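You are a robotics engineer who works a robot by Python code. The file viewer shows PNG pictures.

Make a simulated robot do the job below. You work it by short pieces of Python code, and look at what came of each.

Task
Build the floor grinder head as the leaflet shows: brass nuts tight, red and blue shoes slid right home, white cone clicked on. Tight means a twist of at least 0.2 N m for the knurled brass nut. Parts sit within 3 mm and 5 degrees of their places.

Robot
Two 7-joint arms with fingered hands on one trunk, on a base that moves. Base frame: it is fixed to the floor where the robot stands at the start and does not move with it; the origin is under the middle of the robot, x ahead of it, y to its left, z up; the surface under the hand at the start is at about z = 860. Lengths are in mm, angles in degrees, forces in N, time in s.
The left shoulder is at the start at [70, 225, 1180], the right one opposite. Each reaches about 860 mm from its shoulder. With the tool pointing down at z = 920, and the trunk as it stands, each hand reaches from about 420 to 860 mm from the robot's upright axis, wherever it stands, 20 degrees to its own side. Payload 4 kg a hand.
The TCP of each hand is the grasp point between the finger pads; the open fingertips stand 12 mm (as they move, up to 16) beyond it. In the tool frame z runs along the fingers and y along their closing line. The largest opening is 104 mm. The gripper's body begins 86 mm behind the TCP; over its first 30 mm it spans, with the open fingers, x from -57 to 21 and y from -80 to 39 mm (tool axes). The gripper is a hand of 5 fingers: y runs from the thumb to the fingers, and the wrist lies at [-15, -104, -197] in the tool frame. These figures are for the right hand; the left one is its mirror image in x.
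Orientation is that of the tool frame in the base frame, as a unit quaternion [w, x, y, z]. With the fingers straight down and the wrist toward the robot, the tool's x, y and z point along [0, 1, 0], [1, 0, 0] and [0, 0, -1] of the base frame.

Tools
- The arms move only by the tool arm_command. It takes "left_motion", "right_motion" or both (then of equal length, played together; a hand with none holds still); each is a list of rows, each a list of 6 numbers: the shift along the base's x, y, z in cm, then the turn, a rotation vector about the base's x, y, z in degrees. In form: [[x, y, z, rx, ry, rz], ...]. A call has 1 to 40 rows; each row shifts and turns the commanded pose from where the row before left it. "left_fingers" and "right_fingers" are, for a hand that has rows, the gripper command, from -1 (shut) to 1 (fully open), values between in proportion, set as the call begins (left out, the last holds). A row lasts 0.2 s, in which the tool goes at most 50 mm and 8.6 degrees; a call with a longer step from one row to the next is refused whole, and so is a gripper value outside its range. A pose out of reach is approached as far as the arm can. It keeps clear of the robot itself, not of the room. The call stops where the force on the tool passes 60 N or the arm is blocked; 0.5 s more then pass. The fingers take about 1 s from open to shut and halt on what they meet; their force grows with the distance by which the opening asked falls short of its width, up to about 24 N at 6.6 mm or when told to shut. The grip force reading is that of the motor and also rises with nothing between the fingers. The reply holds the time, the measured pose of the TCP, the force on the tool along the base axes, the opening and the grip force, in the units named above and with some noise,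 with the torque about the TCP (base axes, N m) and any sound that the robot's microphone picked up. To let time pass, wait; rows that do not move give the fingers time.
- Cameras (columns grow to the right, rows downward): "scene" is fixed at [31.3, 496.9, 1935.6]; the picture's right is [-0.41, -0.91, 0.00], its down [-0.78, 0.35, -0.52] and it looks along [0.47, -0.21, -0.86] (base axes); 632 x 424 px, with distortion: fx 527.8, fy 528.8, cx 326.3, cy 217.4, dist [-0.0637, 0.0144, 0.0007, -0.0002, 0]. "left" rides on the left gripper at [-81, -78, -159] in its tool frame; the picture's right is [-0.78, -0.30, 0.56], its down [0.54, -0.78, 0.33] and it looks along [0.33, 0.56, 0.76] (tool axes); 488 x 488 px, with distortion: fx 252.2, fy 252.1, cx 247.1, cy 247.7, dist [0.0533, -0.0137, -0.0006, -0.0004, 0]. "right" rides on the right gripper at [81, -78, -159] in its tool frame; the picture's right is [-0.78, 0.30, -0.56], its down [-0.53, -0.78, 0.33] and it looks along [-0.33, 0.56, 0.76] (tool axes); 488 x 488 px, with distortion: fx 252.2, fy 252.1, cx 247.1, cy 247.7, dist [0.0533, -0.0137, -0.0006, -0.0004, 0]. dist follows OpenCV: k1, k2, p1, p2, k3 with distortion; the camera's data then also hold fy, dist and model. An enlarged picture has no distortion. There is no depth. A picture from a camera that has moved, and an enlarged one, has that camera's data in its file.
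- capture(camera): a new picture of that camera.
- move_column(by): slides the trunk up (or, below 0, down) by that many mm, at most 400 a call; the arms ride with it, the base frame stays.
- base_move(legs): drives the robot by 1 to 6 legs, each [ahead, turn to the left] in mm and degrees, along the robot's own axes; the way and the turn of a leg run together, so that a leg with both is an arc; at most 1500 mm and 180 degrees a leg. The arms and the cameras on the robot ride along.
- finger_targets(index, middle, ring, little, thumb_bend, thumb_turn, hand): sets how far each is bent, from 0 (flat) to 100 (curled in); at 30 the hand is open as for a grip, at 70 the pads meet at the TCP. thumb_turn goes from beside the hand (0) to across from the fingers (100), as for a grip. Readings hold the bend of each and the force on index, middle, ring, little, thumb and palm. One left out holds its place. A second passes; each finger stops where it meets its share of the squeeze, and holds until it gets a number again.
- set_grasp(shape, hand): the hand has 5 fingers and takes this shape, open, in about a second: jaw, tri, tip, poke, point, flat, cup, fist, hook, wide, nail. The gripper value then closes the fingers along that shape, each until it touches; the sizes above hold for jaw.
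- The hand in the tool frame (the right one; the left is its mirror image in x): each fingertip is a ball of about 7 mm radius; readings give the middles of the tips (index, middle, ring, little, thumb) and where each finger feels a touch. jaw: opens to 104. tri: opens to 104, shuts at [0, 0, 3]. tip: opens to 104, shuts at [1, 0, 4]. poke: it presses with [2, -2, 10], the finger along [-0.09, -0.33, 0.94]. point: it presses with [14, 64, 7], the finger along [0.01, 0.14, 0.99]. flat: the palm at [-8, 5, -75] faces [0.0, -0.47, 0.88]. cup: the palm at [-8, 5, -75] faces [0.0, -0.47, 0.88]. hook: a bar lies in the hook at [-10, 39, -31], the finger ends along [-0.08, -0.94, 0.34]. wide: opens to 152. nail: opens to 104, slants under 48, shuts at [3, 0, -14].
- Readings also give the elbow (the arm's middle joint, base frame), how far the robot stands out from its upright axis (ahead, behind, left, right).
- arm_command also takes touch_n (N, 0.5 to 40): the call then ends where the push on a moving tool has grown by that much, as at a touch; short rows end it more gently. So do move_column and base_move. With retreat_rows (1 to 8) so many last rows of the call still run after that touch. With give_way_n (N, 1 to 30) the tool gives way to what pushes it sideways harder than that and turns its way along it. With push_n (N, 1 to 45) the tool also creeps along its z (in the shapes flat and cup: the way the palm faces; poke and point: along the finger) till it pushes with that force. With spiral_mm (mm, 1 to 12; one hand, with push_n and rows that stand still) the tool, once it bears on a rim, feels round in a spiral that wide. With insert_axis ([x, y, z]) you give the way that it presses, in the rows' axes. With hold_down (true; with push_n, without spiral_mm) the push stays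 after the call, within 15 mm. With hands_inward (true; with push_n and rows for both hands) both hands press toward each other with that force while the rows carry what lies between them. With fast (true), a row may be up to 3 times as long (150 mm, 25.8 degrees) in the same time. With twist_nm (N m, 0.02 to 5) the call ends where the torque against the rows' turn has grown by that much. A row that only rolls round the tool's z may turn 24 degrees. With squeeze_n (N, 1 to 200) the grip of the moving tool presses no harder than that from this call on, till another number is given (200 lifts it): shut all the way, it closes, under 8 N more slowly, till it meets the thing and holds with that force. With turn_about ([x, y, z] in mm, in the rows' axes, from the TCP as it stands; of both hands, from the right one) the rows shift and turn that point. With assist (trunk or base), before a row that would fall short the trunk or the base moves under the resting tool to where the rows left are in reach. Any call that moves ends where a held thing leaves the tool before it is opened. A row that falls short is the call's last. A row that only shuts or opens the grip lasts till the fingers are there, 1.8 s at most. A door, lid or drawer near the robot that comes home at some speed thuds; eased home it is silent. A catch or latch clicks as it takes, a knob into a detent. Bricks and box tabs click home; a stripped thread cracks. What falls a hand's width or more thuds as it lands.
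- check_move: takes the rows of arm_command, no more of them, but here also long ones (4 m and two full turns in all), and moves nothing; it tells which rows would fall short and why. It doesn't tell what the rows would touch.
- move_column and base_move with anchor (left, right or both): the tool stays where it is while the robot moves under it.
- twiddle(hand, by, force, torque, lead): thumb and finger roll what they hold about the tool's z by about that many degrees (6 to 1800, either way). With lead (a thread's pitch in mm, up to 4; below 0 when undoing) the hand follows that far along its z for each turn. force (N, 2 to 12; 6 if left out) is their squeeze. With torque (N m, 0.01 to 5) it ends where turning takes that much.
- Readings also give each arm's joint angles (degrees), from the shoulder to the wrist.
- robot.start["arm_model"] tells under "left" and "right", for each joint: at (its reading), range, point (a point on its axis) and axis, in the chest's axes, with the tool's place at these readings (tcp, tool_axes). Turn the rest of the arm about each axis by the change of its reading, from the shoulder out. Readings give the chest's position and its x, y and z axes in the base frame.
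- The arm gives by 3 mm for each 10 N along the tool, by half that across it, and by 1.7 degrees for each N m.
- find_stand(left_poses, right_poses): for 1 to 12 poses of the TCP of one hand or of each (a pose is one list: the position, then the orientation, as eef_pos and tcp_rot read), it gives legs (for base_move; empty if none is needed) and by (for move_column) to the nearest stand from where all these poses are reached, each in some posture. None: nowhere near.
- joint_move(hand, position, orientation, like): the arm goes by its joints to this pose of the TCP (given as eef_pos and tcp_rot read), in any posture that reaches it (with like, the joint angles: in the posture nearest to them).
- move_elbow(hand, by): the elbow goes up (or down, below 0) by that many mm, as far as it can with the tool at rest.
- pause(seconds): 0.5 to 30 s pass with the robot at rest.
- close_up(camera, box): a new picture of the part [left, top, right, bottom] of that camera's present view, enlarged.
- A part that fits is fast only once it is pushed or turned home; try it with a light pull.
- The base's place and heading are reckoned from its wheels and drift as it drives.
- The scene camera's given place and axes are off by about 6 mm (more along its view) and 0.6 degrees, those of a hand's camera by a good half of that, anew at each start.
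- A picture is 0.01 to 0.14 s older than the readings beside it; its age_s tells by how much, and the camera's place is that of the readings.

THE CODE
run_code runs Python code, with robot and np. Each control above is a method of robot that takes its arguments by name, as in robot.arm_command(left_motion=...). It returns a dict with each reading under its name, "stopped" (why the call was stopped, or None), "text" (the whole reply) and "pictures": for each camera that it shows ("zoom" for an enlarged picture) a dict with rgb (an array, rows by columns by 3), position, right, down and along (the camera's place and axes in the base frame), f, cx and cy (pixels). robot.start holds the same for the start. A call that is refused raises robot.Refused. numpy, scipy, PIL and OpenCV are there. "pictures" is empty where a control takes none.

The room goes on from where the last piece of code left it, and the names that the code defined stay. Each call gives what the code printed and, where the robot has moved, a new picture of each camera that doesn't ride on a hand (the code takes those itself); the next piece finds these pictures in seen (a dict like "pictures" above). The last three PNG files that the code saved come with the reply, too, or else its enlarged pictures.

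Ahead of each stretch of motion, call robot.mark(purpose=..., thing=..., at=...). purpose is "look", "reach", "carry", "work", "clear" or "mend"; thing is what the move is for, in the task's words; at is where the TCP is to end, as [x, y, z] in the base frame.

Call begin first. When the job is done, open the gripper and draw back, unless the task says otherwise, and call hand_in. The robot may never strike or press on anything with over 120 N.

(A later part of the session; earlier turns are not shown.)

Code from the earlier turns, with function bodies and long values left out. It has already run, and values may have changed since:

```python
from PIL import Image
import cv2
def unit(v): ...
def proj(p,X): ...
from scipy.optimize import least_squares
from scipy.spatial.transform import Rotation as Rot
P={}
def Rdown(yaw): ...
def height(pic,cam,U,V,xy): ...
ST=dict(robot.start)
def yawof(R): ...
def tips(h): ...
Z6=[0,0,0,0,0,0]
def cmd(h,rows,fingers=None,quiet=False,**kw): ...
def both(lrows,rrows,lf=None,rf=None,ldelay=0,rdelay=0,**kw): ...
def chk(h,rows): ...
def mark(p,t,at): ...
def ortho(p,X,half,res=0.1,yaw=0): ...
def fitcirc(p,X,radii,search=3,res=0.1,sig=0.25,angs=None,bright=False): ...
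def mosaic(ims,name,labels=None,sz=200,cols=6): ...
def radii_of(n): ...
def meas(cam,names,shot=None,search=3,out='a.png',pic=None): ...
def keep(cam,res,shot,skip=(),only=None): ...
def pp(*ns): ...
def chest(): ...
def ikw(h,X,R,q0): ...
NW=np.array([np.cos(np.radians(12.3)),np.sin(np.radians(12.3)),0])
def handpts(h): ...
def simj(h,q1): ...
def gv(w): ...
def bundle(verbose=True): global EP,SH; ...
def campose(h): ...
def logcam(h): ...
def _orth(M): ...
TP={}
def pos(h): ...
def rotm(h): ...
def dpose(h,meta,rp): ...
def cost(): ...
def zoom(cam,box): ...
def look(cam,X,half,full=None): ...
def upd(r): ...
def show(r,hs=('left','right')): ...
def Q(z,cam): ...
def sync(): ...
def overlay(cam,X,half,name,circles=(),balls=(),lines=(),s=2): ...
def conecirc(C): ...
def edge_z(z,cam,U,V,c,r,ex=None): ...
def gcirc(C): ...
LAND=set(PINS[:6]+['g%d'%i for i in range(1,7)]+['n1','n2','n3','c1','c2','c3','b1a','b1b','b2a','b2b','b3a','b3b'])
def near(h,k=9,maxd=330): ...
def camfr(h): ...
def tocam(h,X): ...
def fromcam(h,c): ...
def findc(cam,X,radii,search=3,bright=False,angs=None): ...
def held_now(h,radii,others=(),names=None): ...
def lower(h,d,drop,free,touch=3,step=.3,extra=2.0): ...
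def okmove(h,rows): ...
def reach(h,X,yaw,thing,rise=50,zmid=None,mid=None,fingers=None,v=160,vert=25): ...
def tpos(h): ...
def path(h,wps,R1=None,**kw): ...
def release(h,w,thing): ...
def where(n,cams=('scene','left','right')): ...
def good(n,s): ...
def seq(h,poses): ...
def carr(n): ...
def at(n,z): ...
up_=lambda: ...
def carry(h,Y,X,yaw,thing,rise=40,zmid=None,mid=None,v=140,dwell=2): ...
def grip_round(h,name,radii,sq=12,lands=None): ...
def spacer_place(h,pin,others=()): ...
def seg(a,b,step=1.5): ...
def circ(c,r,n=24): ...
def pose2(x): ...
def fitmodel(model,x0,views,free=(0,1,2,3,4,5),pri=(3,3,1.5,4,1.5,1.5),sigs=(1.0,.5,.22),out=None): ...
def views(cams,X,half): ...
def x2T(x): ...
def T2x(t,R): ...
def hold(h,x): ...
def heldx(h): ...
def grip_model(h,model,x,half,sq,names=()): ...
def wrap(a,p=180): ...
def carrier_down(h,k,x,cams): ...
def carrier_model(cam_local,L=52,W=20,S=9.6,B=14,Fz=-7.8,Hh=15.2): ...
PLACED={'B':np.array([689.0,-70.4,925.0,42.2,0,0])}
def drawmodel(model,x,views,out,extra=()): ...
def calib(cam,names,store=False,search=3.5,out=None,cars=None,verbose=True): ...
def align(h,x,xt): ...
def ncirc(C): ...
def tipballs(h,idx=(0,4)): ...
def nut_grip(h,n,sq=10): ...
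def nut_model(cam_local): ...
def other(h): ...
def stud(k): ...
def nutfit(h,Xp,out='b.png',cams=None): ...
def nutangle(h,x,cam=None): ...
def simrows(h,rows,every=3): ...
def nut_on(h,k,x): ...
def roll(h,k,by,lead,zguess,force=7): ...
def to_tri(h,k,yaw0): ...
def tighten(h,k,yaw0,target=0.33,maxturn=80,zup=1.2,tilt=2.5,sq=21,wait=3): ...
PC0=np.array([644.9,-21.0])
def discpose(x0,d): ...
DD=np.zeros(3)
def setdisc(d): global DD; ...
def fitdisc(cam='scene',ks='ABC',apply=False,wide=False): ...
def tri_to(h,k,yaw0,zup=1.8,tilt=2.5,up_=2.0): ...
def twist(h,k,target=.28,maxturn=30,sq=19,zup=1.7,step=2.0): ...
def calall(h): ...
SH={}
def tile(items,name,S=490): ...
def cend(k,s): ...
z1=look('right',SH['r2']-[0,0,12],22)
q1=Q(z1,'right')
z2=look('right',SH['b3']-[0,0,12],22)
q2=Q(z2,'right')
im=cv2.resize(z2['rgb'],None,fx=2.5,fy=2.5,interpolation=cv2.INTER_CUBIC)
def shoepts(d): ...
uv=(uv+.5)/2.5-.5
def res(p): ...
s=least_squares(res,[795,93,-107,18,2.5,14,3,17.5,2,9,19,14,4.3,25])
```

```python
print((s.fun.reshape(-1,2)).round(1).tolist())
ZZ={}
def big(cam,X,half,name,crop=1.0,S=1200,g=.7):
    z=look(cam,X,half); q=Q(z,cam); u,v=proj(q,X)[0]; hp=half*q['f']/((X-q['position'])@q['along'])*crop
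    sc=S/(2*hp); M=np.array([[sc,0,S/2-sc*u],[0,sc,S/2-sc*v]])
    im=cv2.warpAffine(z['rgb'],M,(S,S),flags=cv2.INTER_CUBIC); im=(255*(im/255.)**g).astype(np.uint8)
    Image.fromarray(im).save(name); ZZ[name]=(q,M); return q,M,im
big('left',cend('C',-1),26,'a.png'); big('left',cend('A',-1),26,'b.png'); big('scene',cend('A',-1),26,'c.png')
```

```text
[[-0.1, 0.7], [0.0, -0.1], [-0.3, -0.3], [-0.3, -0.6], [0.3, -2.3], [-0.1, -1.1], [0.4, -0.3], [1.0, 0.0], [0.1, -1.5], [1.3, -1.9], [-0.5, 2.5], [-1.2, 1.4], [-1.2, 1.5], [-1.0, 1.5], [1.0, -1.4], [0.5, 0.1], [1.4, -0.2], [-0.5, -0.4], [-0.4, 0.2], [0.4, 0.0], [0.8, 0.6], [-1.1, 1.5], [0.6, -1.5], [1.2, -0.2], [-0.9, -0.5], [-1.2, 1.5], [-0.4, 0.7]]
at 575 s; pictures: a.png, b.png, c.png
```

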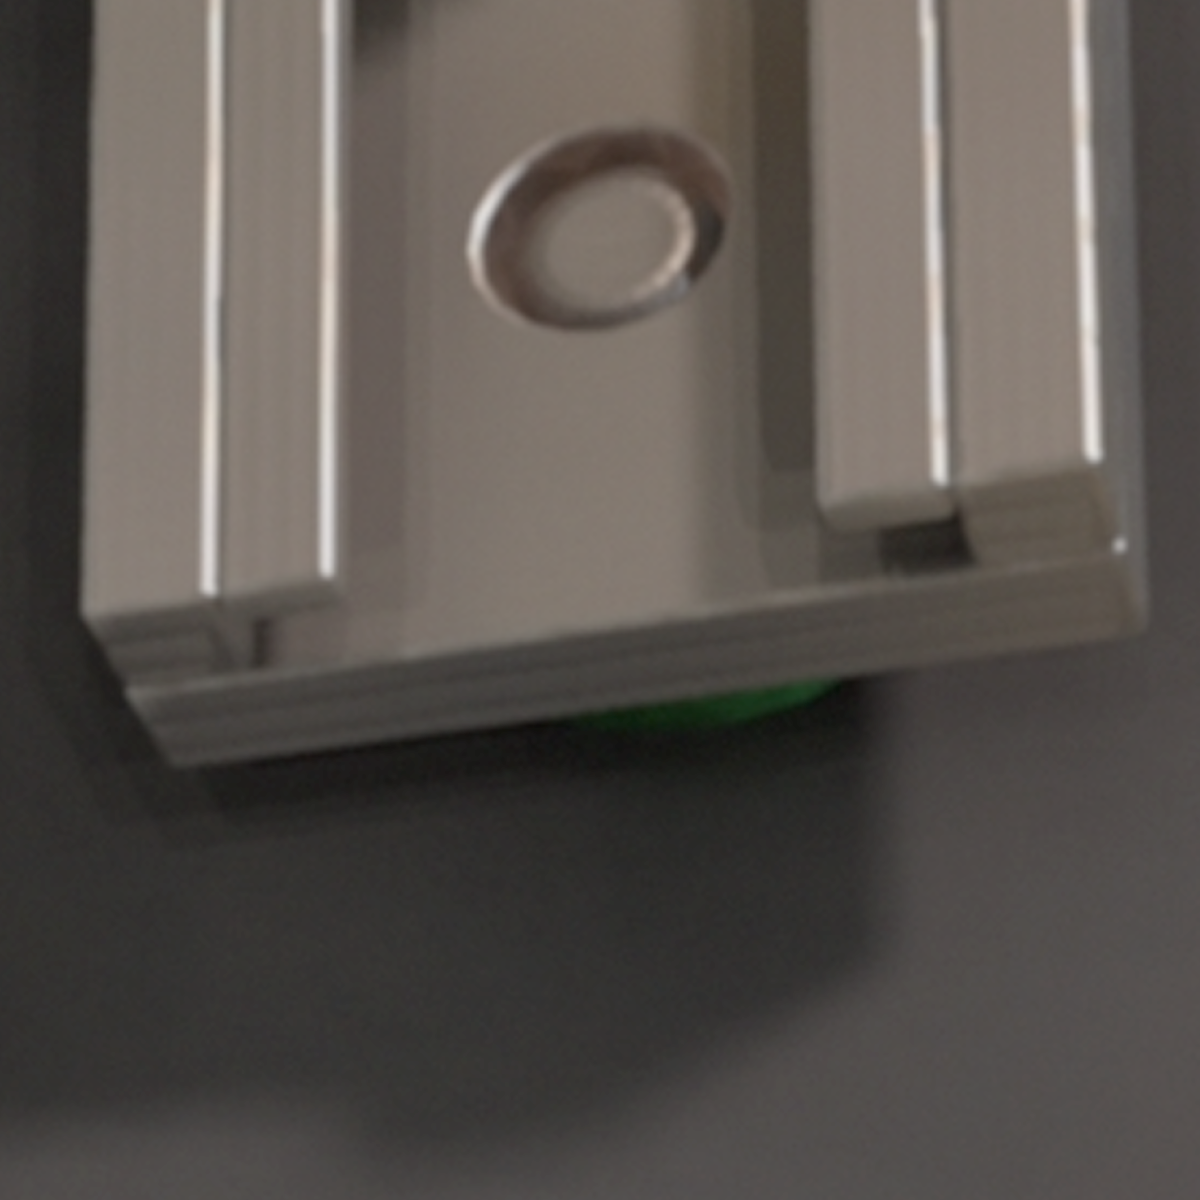

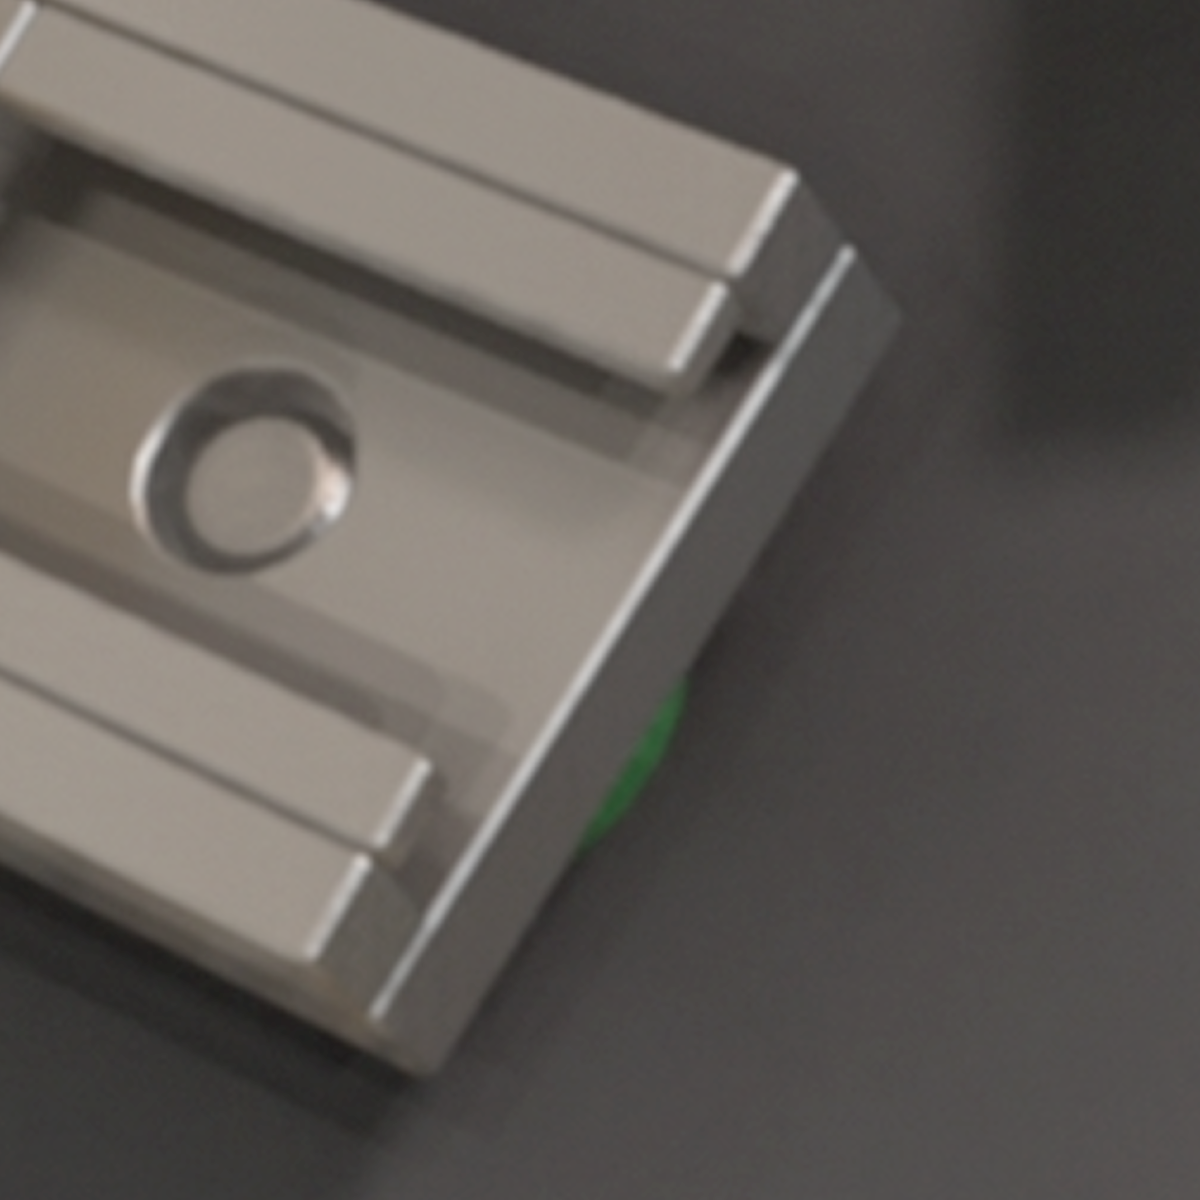

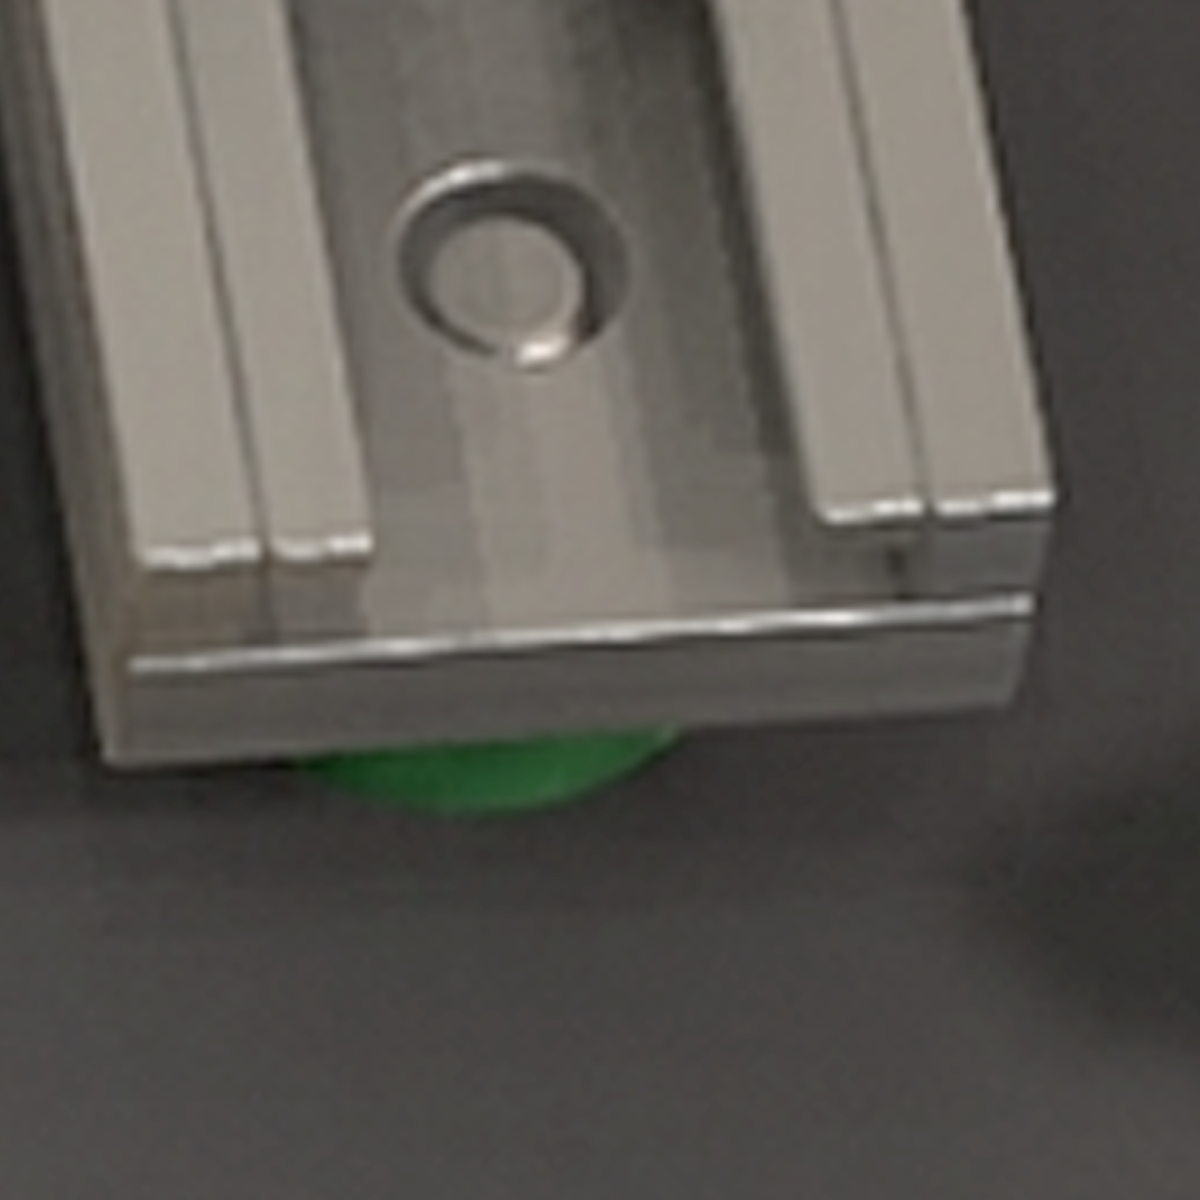

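```python
SL,SC,SWf,STf,SCb,SWb,SHb,SA,SB,SHt=18.,2.4,13.95,2.9,1.9,8.85,17.4,13.9,4.35,24.1
def octa(L,W,c,z): return np.array([(L,W-c,z),(L-c,W,z),(-L+c,W,z),(-L,W-c,z),(-L,-W+c,z),(-L+c,-W,z),(L-c,-W,z),(L,-W+c,z)],float)
def hidden(M,cam,lo,hi):
    d=cam-M; d=np.where(np.abs(d)<1e-9,1e-9,d); t1=(np.array(lo)-M)/d; t2=(np.array(hi)-M)/d
    tn=np.minimum(t1,t2).max(1); tf=np.maximum(t1,t2).min(1); return (tf>np.maximum(tn,0))&(tf>0)
def mkshoe(blue,rs=5.4,us=9.0,zmin=-1):
    def model(cam):
        E=[]
        for (L,W,c,z0,z1) in ((SL,SWf,SC,0,STf),(SL,SWb,SCb,3.5,SHb)):
            T=octa(L,W,c,z1); B=octa(L,W,c,z0); vis=[]
            for i in range(8):
                j=(i+1)%8; n=np.cross(T[j]-T[i],[0,0,1]); v=(cam-T[i])@unit(n)>0.12*np.linalg.norm(cam); vis.append((cam-T[i])@n>0)
                E.append(seg(T[i],T[j],.8))
                if v and z0==0: E.append(seg(B[i],B[j],.8))
            if z0>0:
                for i in range(8):
                    if vis[i]!=vis[i-1]: E.append(seg(B[i],T[i],.8))
        if blue:
            for s in(1,-1):
                E.append(circ([s*us,0,SHt],rs,36)); c,t=circ([s*us,0,SHb],rs,36); k=((c[:,:2]-[s*us,0])@unit(cam[:2]))>0; E.append((c[k],t[k]))
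        else:
            T=np.array([(SA,SB,SHt),(-SA,SB,SHt),(-SA,-SB,SHt),(SA,-SB,SHt)])
            for i in range(4):
                j=(i+1)%4; E.append(seg(T[i],T[j],.8)); n=np.cross(T[j]-T[i],[0,0,1])
                if (cam-T[i])@n>0: E.append(seg(T[i]-[0,0,SHt-SHb],T[j]-[0,0,SHt-SHb],.8))
        M=np.vstack([e[0] for e in E]);T=np.vstack([e[1] for e in E])
        k=~hidden(M,cam,(-SL+1,-SWb+.9,0),(SL-1,SWb-.9,SHb-.3))
        if blue:
            for s in(1,-1): k&=~(hidden(M,cam,(s*us-rs*.85,-rs*.85,SHb),(s*us+rs*.85,rs*.85,SHt-.3))&(np.hypot(M[:,0]-s*us,M[:,1])>rs+.1))
        else: k&=~hidden(M,cam,(-SA+.2,-SB+.2,SHb),(SA-.2,SB-.2,SHt-.3))
        k&=M[:,2]>zmin
        return M[k],T[k]
    return model
SM={'r':mkshoe(False),'b':mkshoe(True)}
ZB=869.5
SX={}
for n,yw in dict(r1=-21,r2=-16,r3=-20,b1=13,b2=30,b3=14).items(): SX[n]=np.array([*SH[n][:2],ZB,yw+90,0,0])
def fitshoe(n,cams,out=None,wide=True,free=(0,1,3)):
    V=views(cams,SX[n][:3]+[0,0,12],26); best=None
    for dx,dy in (((0,0),(2.5,0),(-2.5,0),(0,2.5),(0,-2.5),(2.5,-2.5),(-2.5,-2.5)) if wide else ((0,0),)):
        x,s=fitmodel(SM[n[0]],SX[n]+[dx,dy,0,0,0,0],V,free=free,pri=(6,6,2,5,2,2),sigs=(1.0,.45,.2))
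        if best is None or s>best[1]: best=(x,s)
    if out: drawmodel(SM[n[0]],best[0],V,out)
    print(n,cams,best[0].round(2),'score %.2f'%best[1],(best[0]-SX[n])[[0,1,3]].round(1)); return best[0]
xr2=fitshoe('r2',['right'],'a.png'); xb3=fitshoe('b3',['right'],'b.png'); xr3=fitshoe('r3',['left'],'c.png')
for n in ('r1','r3','b1','b3'): fitshoe(n,['scene'])
print(tips('right')-pos('right'))
```

```text
r2 ['right'] [797.8   90.37 869.5   74.62   0.     0.  ] score 0.78 [ 2.5 -1.9  0.6]
b3 ['right'] [889.75 -15.02 869.5  104.64   0.     0.  ] score 0.84 [ 1.7 -3.2  0.6]
r3 ['left'] [ 918.78 -159.26  869.5    71.12    0.      0.  ] score 0.79 [ 0.5 -4.8  1.1]
r1 ['scene'] [527.36 318.68 869.5   69.38   0.     0.  ] score 1.07 [5.2 1.5 0.4]
r3 ['scene'] [ 917.53 -158.12  869.5    71.01    0.      0.  ] score 0.95 [-0.8 -3.7  1. ]
b1 ['scene'] [485.01 232.73 869.5  102.61   0.     0.  ] score 0.91 [ 4.6  2.2 -0.4]
b3 ['scene'] [889.51 -14.93 869.5  103.77   0.     0.  ] score 0.87 [ 1.5 -3.1 -0.2]
[[ 14.54842704   9.71565907  -3.20144338]
 [ 15.19602694  -7.0427676   -2.18865024]
 [ -4.57439045 -27.38222654  64.42513967]
 [ -3.72587621 -38.4059927   70.02305028]
 [-16.79807017  -2.79881069  -2.40447442]]
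at 575 s; pictures: a.png, b.png, c.png
```

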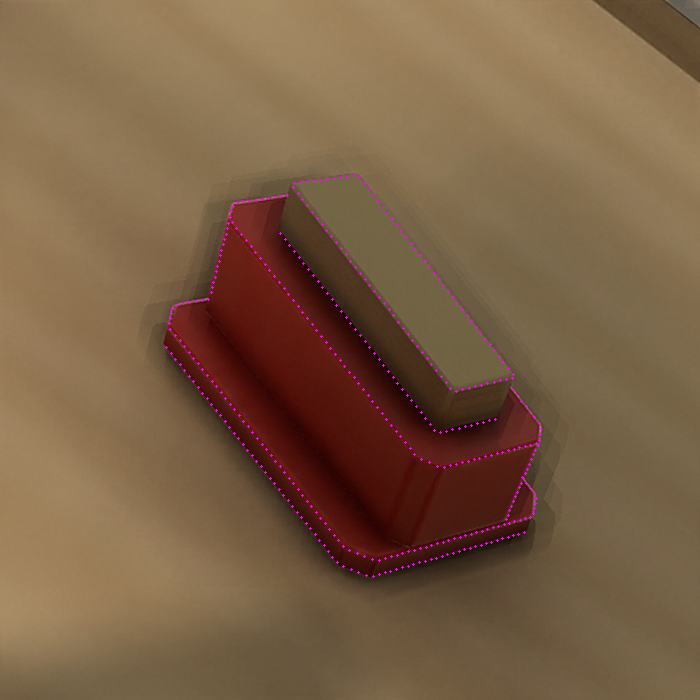

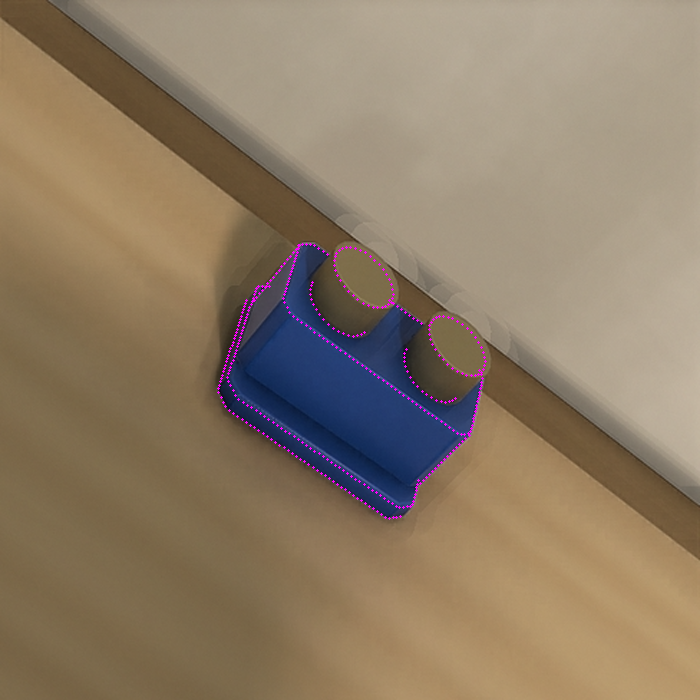

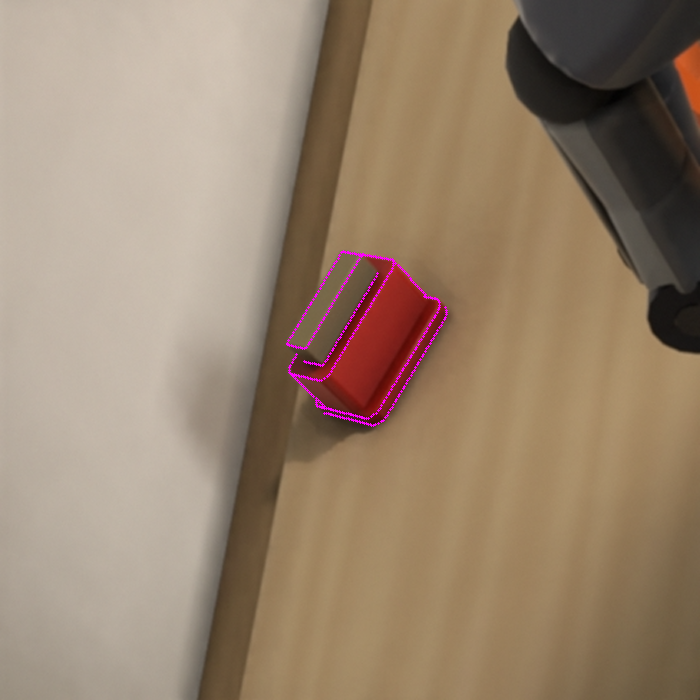

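```python
now=robot.capture(camera='scene')['pictures']['scene']['rgb']; old=robot.start['pictures']['scene']['rgb']
a=cv2.cvtColor(old,cv2.COLOR_RGB2GRAY).astype(np.float32); b=cv2.cvtColor(now,cv2.COLOR_RGB2GRAY).astype(np.float32)
for name,(u,v) in dict(r1=(299,258),b1=(343,259),b3=(359,102),r3=(400,80),cornerFarR=(445,45),cornerNearR=(553,130),cornerNearL=(303,305),cornerFarL=(212,178),leaf=(95,300),ring=(500,135),door=(480,15),shelf=(330,385)).items():
    w=12; A=a[v-w:v+w+1,u-w:u+w+1]; 
    W=np.array([[1,0,0],[0,1,0]],np.float32)
    try:
        cc,W=cv2.findTransformECC(A,b[v-w:v+w+1,u-w:u+w+1],W,cv2.MOTION_TRANSLATION); print(name,W[:,2].round(2),round(cc,3))
    except Exception as e: print(name,'fail')
im=np.stack([b,a,a],-1).astype(np.uint8); Image.fromarray(cv2.resize(im,None,fx=2.3,fy=2.3,interpolation=cv2.INTER_CUBIC)).save('a.png')
```

```text
r1 [-1.03 -0.99] 0.584
b1 [-0.93 -0.61] 0.963
b3 [ 0.77 -0.68] 0.98
r3 [ 1.09 -0.35] 0.946
cornerFarR [0.24 0.05] 0.97
cornerNearR [-0.17  1.65] 0.901
cornerNearL fail
cornerFarL [ 0.83 -1.15] 0.854
leaf [ 0.02 -0.12] 0.978
ring [ 2.8  -0.97] 0.361
door [-4.88 17.36] 0.993
shelf [-0.09  0.16] 0.969
at 575 s; pictures: a.png
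```

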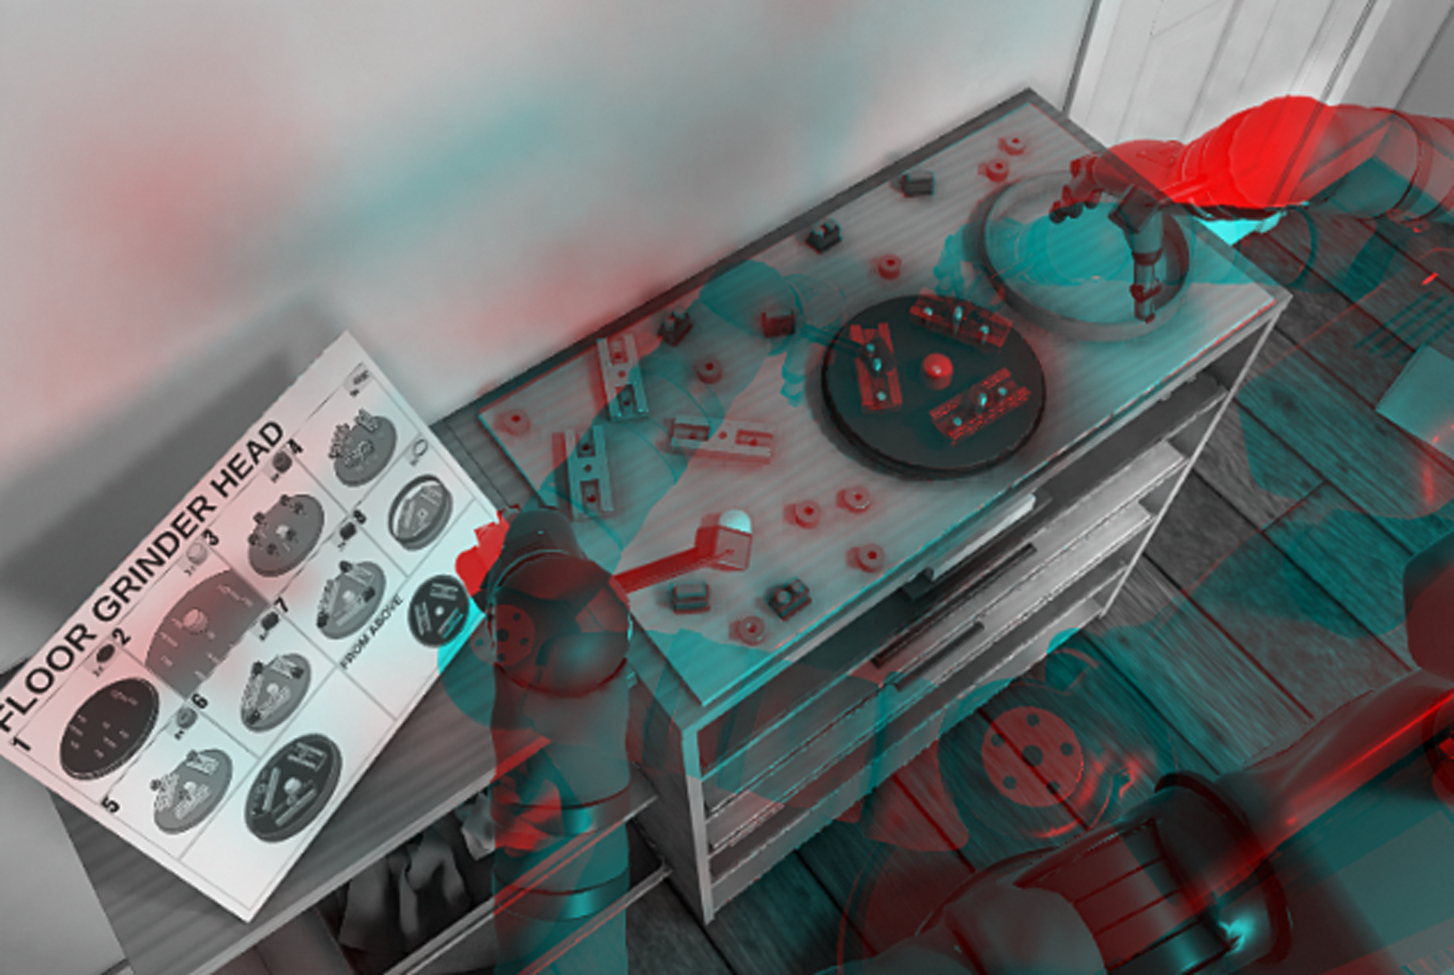

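```python
SX['r2']=xr2.copy(); SX['b3']=xb3.copy(); SX['r3']=np.array([918.3,-158.8,ZB,71.1,0,0]); SX['r1']=np.array([526,318.5,ZB,69.4,0,0]); SX['b1']=np.array([483.8,232.5,ZB,102.6,0,0])
SX['b2']=np.array([840.3,197.7,ZB,119.3,0,0]); LAND.clear()
def Rg(yaw,tilt=2.5):
    R=Rdown(yaw); return Rot.from_rotvec(np.cross(R[:,1],[0,0,1])*tilt,degrees=True).as_matrix()@R
ZG=888.7
def slotpose(k,col,u,dz=0.):
    """pose of a shoe whose middle is u mm from the carrier's middle"""
    x=PLACED[k]; a=np.array([np.cos(np.radians(x[3])),np.sin(np.radians(x[3])),0]); r=x[:2]-(PC0+DD[:2])
    cw=np.array([r[1],-r[0],0]); o=a*np.sign(a@cw)*(1 if col=='r' else -1)
    return np.array([*(x[:3]+o*u+[0,0,-7.8+dz]),np.degrees(np.arctan2(o[1],o[0])),0,0]),o
for k in 'ABC':
    for c in 'rb': print(k,c,slotpose(k,c,73)[0].round(1))
h='right'
print(seq(h,[((918,-159,930),-19),((918,-159,888.7),-19),((918,-159,950),-19),((737,17,945),70.5),((697,31,937),70.5)]))
X=SX['r3'][:3]*[1,1,0]+[0,0,ZG+32]-np.array([*NW[:2],0])*4
mark('clear','brass nut',pos(h)+[0,0,35])
r=cmd(h,[Z6],gv(33))
mark('reach','red shoe',X)
p0=pos(h); rows=path(h,[p0+[0,0,35],[800,-118,985],X+[-12,2,28],X],Rg(-19),v=140,rfrac=(.15,.85)); okmove(h,rows)
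r=cmd(h,rows+[Z6]); calall(h)
x=fitshoe('r3',[h],'a.png',wide=False)
overlay(h,SX['r3'][:3]+[0,0,30],80,'b.png',balls=tipballs(h,(0,1,4))); overlay('left',SX['r3'][:3]+[0,0,50],90,'c.png')
```

```text
A r [736.7  16.6 917.3 -19.5   0.    0. ]
A b [599.1  65.4 917.3 160.5   0.    0. ]
B r [ 629.9 -118.8  917.1 -140.4    0.     0. ]
B b [742.4 -25.8 917.1  39.6   0.    0. ]
C r [567.1  40.3 917.3  99.6   0.    0. ]
C b [ 591.5 -103.7  917.3  -80.4    0.     0. ]
every row is in reach
t 576.7 stopped None
  right [686.3 -72.3 938. ] yaw 6.7 z [0.041 0.013] F [1.1, 0.7, -0.7] T [0.0, 0.04, -0.06] w 34.7 ff [0.0, 0.0, 0.0, 0.1, 0.0, 0.0] q [ 66  40 -70 114  38 -84  66]
  | left_mean force: [0.04, 0.04, 0.12]
  | right_mean force: [-0.26, -0.56, -0.03]
t 579.4 stopped None
  right [ 914.6 -159.1  921.1] yaw -18.9 z [ 0.038 -0.014] F [0.2, 0.1, 0.2] T [0.0, 0.01, -0.03] w 34.8 ff [0.1, 0.1, 0.0, 0.0, 0.0, 0.0] q [ 74  20 -67  49  36 -68  55]
  right calib  [0. 0. 0. 0. 0. 0.]
  left calib B(0.95) A(1.08) C(1.08) [-0.48  0.25 -0.22  0.   -0.01 -0.03]
r3 ['right'] [ 917.41 -156.83  869.5    71.23    0.      0.  ] score 0.91 [-0.9  2.   0.1]
at 579 s; pictures: scene, a.png, b.png, c.png
```

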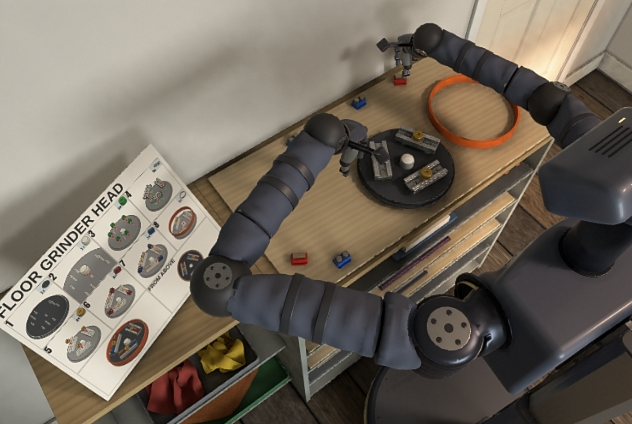

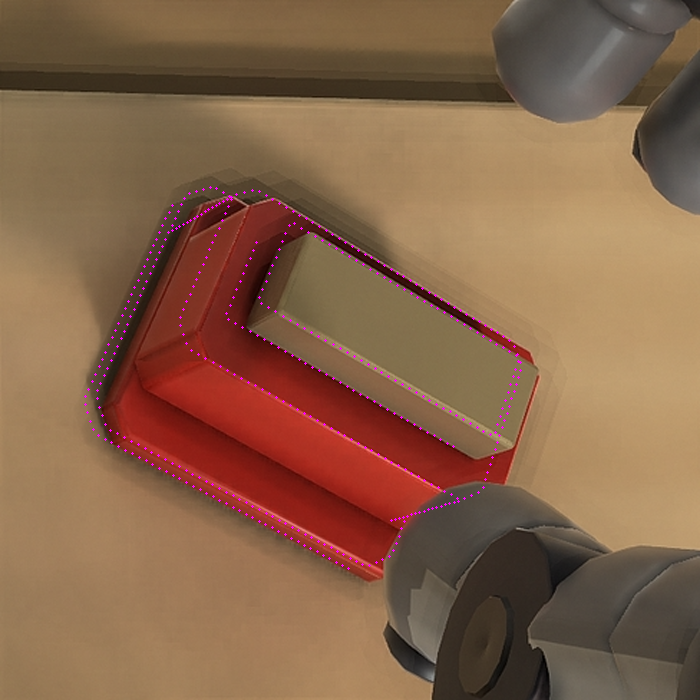

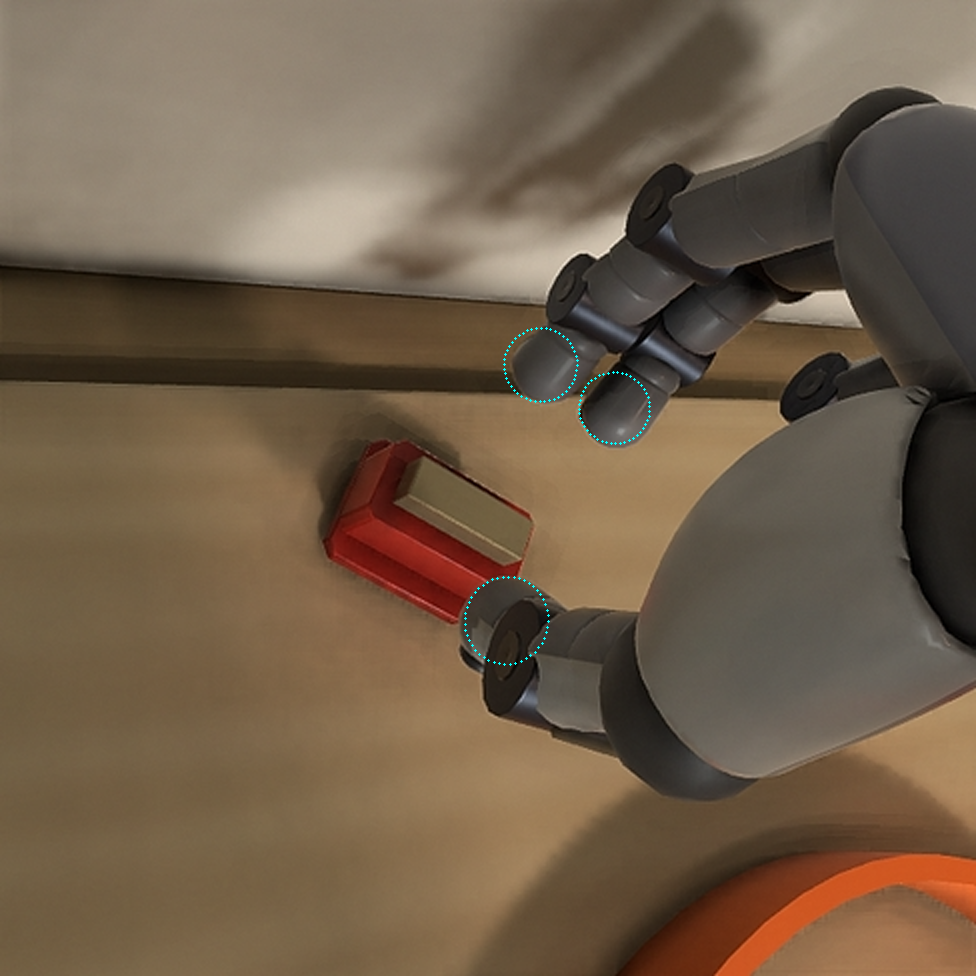

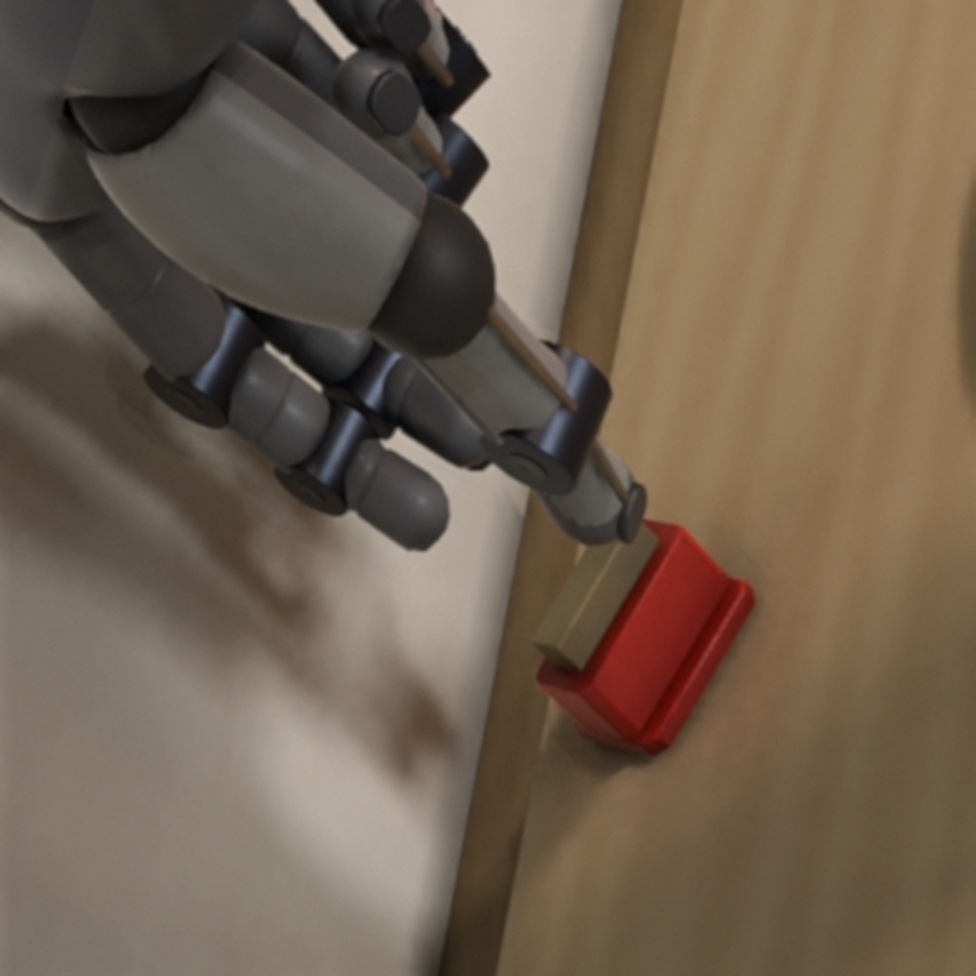

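```python
def sfit(col,x0,V,free=(0,1,3),out=None,pri=(6,6,2,5,3,3),wide=2.0):
    R=pose2(x0); best=None
    st=[(0,0)]+([(wide,0),(-wide,0),(0,wide),(0,-wide),(2*wide,0),(-2*wide,0)] if wide else [])
    for du,dv in st:
        xs=np.array(x0,float); xs[:3]+=R@[du,dv,0]
        x,s=fitmodel(SM[col],xs,V,free=free,pri=pri,sigs=(.8,.4,.18))
        if best is None or s>best[1]: best=(x,s)
    if out: drawmodel(SM[col],best[0],V,out)
    return best
V=views([h],SX['r3'][:3]+[0,0,12],26)
x,s=sfit('r',SX['r3'],V,out='a.png'); print(x.round(2),s)
x2,s=sfit('r',x,V,free=(0,1,2,3),pri=(6,6,6,5,3,3),wide=0); print(x2.round(2),s)
V2=views(['left','scene'],SX['r3'][:3]+[0,0,12],26); x3,s=sfit('r',SX['r3'],V2,free=(0,1,2,3),pri=(6,6,6,5,3,3),wide=0,out='b.png'); print(x3.round(2),s)
print(tips(h)-pos(h))
```

```text
[ 916.77 -158.74  869.5    71.12    0.      0.  ] 0.9749913305782032
[ 917.7  -159.96  866.91   71.13    0.      0.  ] 0.8933816758412594
[ 915.13 -156.4   872.34   70.82    0.      0.  ] 0.800878002819933
[[ 24.70378517   1.03218129  -2.78524685]
 [ 19.86810751 -16.76179168  -2.81258666]
 [-16.82673167 -20.47239455  56.10447542]
 [-22.144753   -29.95113063  62.34484492]
 [-23.32518457   7.26262987  -2.48595494]]
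at 579 s; pictures: a.png, b.png
```

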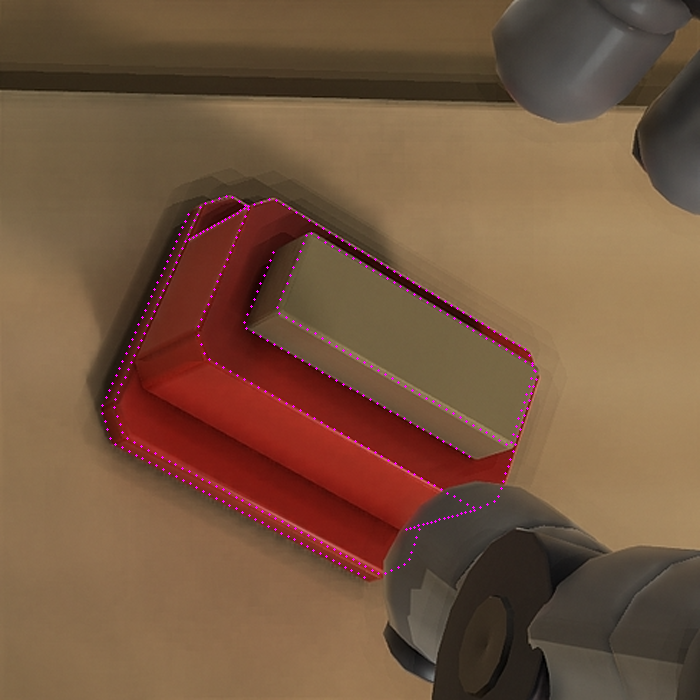

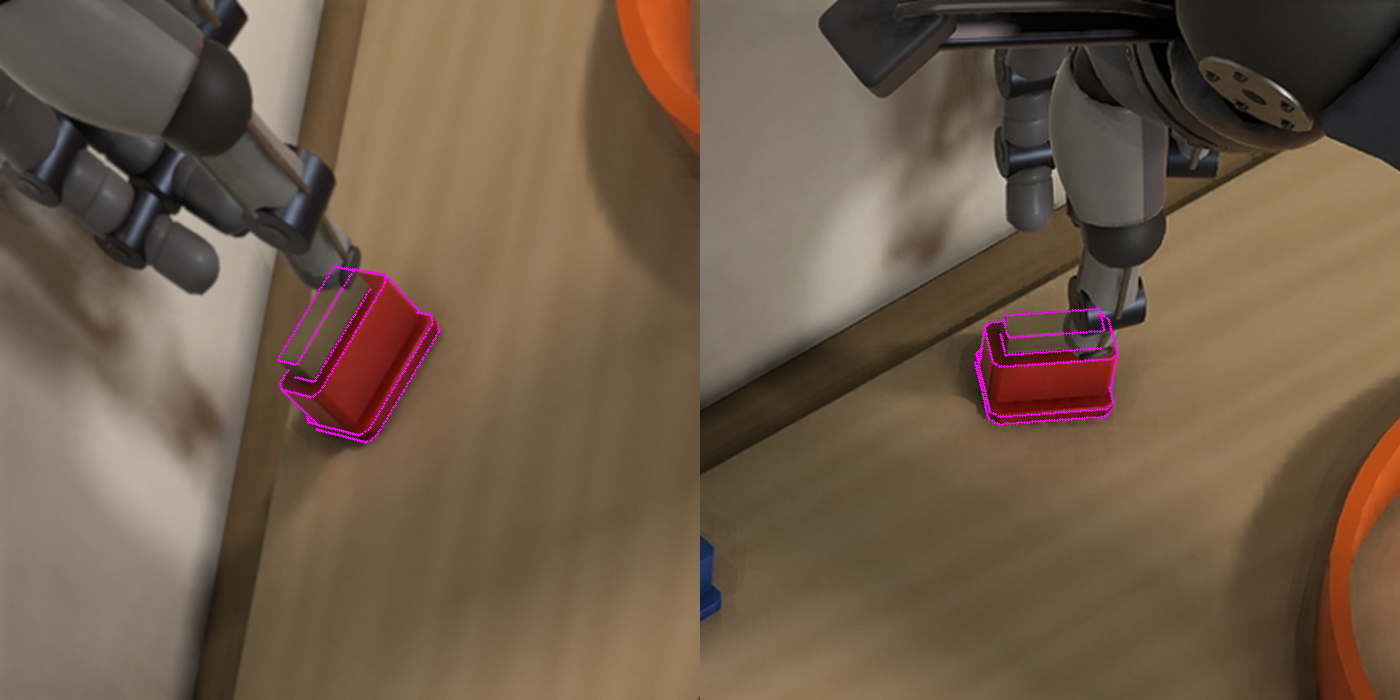

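```python
ZG=888.4
def shoe_down(h,n,x,guard=None):
    SX[n]=x.copy(); X=x[:3]*[1,1,0]+[0,0,ZG]; mark('reach',{'r':'red shoe','b':'blue shoe'}[n[0]],X)
    p=tpos(h); d=X-p; yw=yawof(rotm(h)); yw+=((x[3]+90-yw)+90)%180-90
    rows=path(h,[p+[d[0]*.9,d[1]*.9,d[2]*.45],X],Rg(yw),v=34,rfrac=(0,.6)); okmove(h,rows)
    r=cmd(h,rows+[Z6],**({'touch_n':guard} if guard else {})); calall(h)
    x,s=sfit(n[0],SX[n],views([h],SX[n][:3]+[0,0,12],26),out='a.png',wide=1.5)
    o=Rdown(yawof(rotm(h))).T@(x[:3]-tpos(h)); print(x.round(2),'score %.2f'%s,'shoe from TCP',o.round(1),'dyaw %.1f'%((x[3]-yawof(rotm(h)))%180-90))
    return x,o
x,o=shoe_down('right','r3',x,guard=4)
```

```text
t 581.1 stopped None
  right [ 916.5 -159.   889.3] yaw -19.2 z [ 0.04  -0.017] F [-0.2, -0.3, 0.1] T [-0.01, 0.03, 0.02] w 34.8 ff [0.0, 0.0, 0.0, 0.0, 0.0, 0.1] q [ 72  19 -70  46  36 -64  56]
  right calib  [0. 0. 0. 0. 0. 0.]
  left calib B(0.95) A(1.08) C(1.08) [-0.59  0.22 -0.16 -0.   -0.01 -0.03]
[ 916.34 -158.79  869.5    70.88    0.      0.  ] score 0.93 shoe from TCP [ 0.1 -0.2 19.8] dyaw 0.0
at 581 s; pictures: scene, a.png
```

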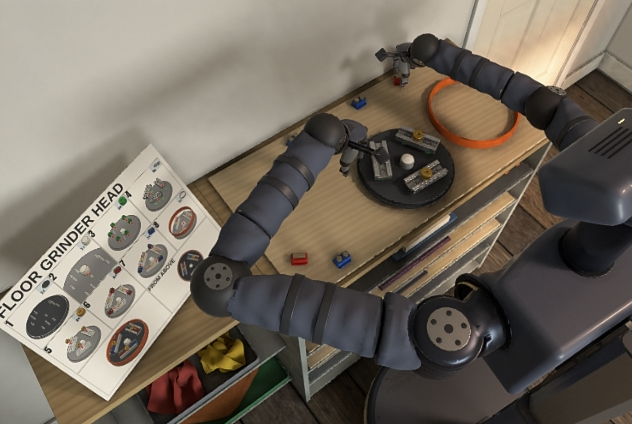

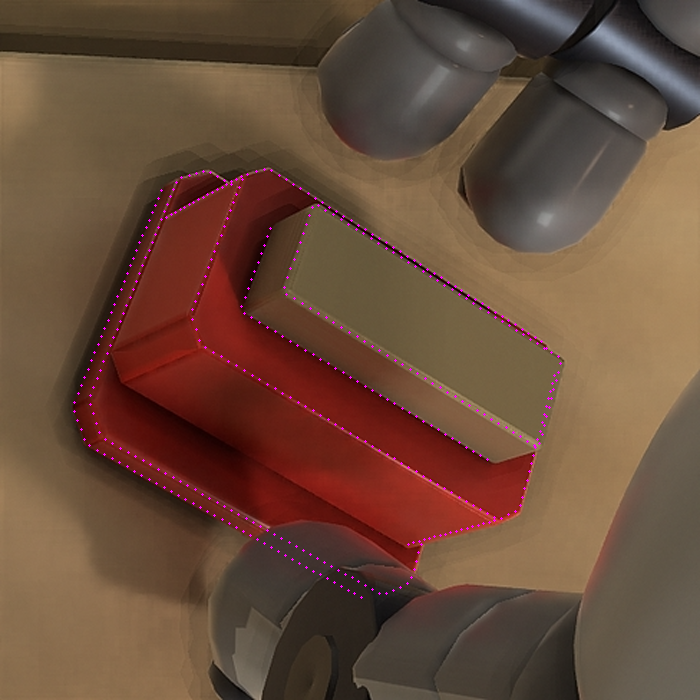

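```python
SHELD={}
def camT(h):
    q=Q(TP[h][2],h); return q['position'],np.stack([q['right'],q['down'],q['along']],1)
def shold(h,x):
    o,R=camT(h); SHELD[h]=(R.T@(x[:3]-o),R.T@pose2(x))
def sheld(h):
    o,R=camT(h); t,M=SHELD[h]; return np.array([*(o+R@t),*Rot.from_matrix(R@M).as_euler('ZYX',degrees=True)])
def shoe_grip(h,n,o,sq=10):
    if abs(o[0])>3 or abs(o[1])>2.5: raise Exception('not centred')
    dz=float(np.clip(ZG-tpos(h)[2],-1.5,1.5)); dz=dz if abs(dz)>.5 else 0.
    r=cmd(h,[[0,0,dz/10,0,0,0],Z6,Z6,Z6],-1,squeeze_n=sq)
    if ST[h+'_finger forces'][4]<sq*.6: r=cmd(h,[Z6]*3)
    calall(h)
    x,s=sfit(n[0],SX[n],views([h],SX[n][:3]+[0,0,12],26),free=(0,1,3),wide=1.5)
    x2,s2=sfit(n[0],x,views([h],SX[n][:3]+[0,0,12],26),free=(0,1,3,4,5),wide=0,out='a.png')
    o=Rdown(yawof(rotm(h))).T@(x2[:3]-tpos(h)); print(x.round(2),x2.round(2),'score %.2f %.2f'%(s,s2),'shoe from TCP',o.round(1),'tips z',((tips(h)-pos(h)+tpos(h))[[0,1,4],2]-ZB).round(1))
    shold(h,x2); return x2
x=shoe_grip('right','r3',o)
overlay('left',SX['r3'][:3]+[0,0,15],35,'b.png',balls=tipballs('right',(0,1,4)))
```

```text
t 583.4 stopped None
  right [ 917.3 -159.1  886.9] yaw -19.1 z [ 0.039 -0.014] F [1.1, 0.0, -0.2] T [0.06, 0.01, 0.02] w 13.7 ff [5.2, 3.9, 0.1, 0.0, 9.0, 0.0] q [ 72  18 -70  46  36 -64  56]
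  | left_mean force: [-0.06, -0.14, -0.07]
  | right_mean force: [0.47, 0.33, -0.1]
  | right_touch: [[9.3, 6.2, 4.0], [-9.1, 7.6, 3.6], -, -, [0.1, -12.9, 3.0]]
  right calib  [0. 0. 0. 0. 0. 0.]
  left calib B(0.95) A(1.08) C(1.08) [-0.55  0.31 -0.22  0.01 -0.02 -0.03]
[ 915.09 -157.91  869.5    71.96    0.      0.  ] [ 914.2  -156.7   869.5    73.03   -1.74    3.47] score 0.88 0.83 shoe from TCP [ 1.3 -3.7 17.4] tips z [13.8 14.  14.2]
at 583 s; pictures: scene, a.png, b.png
```

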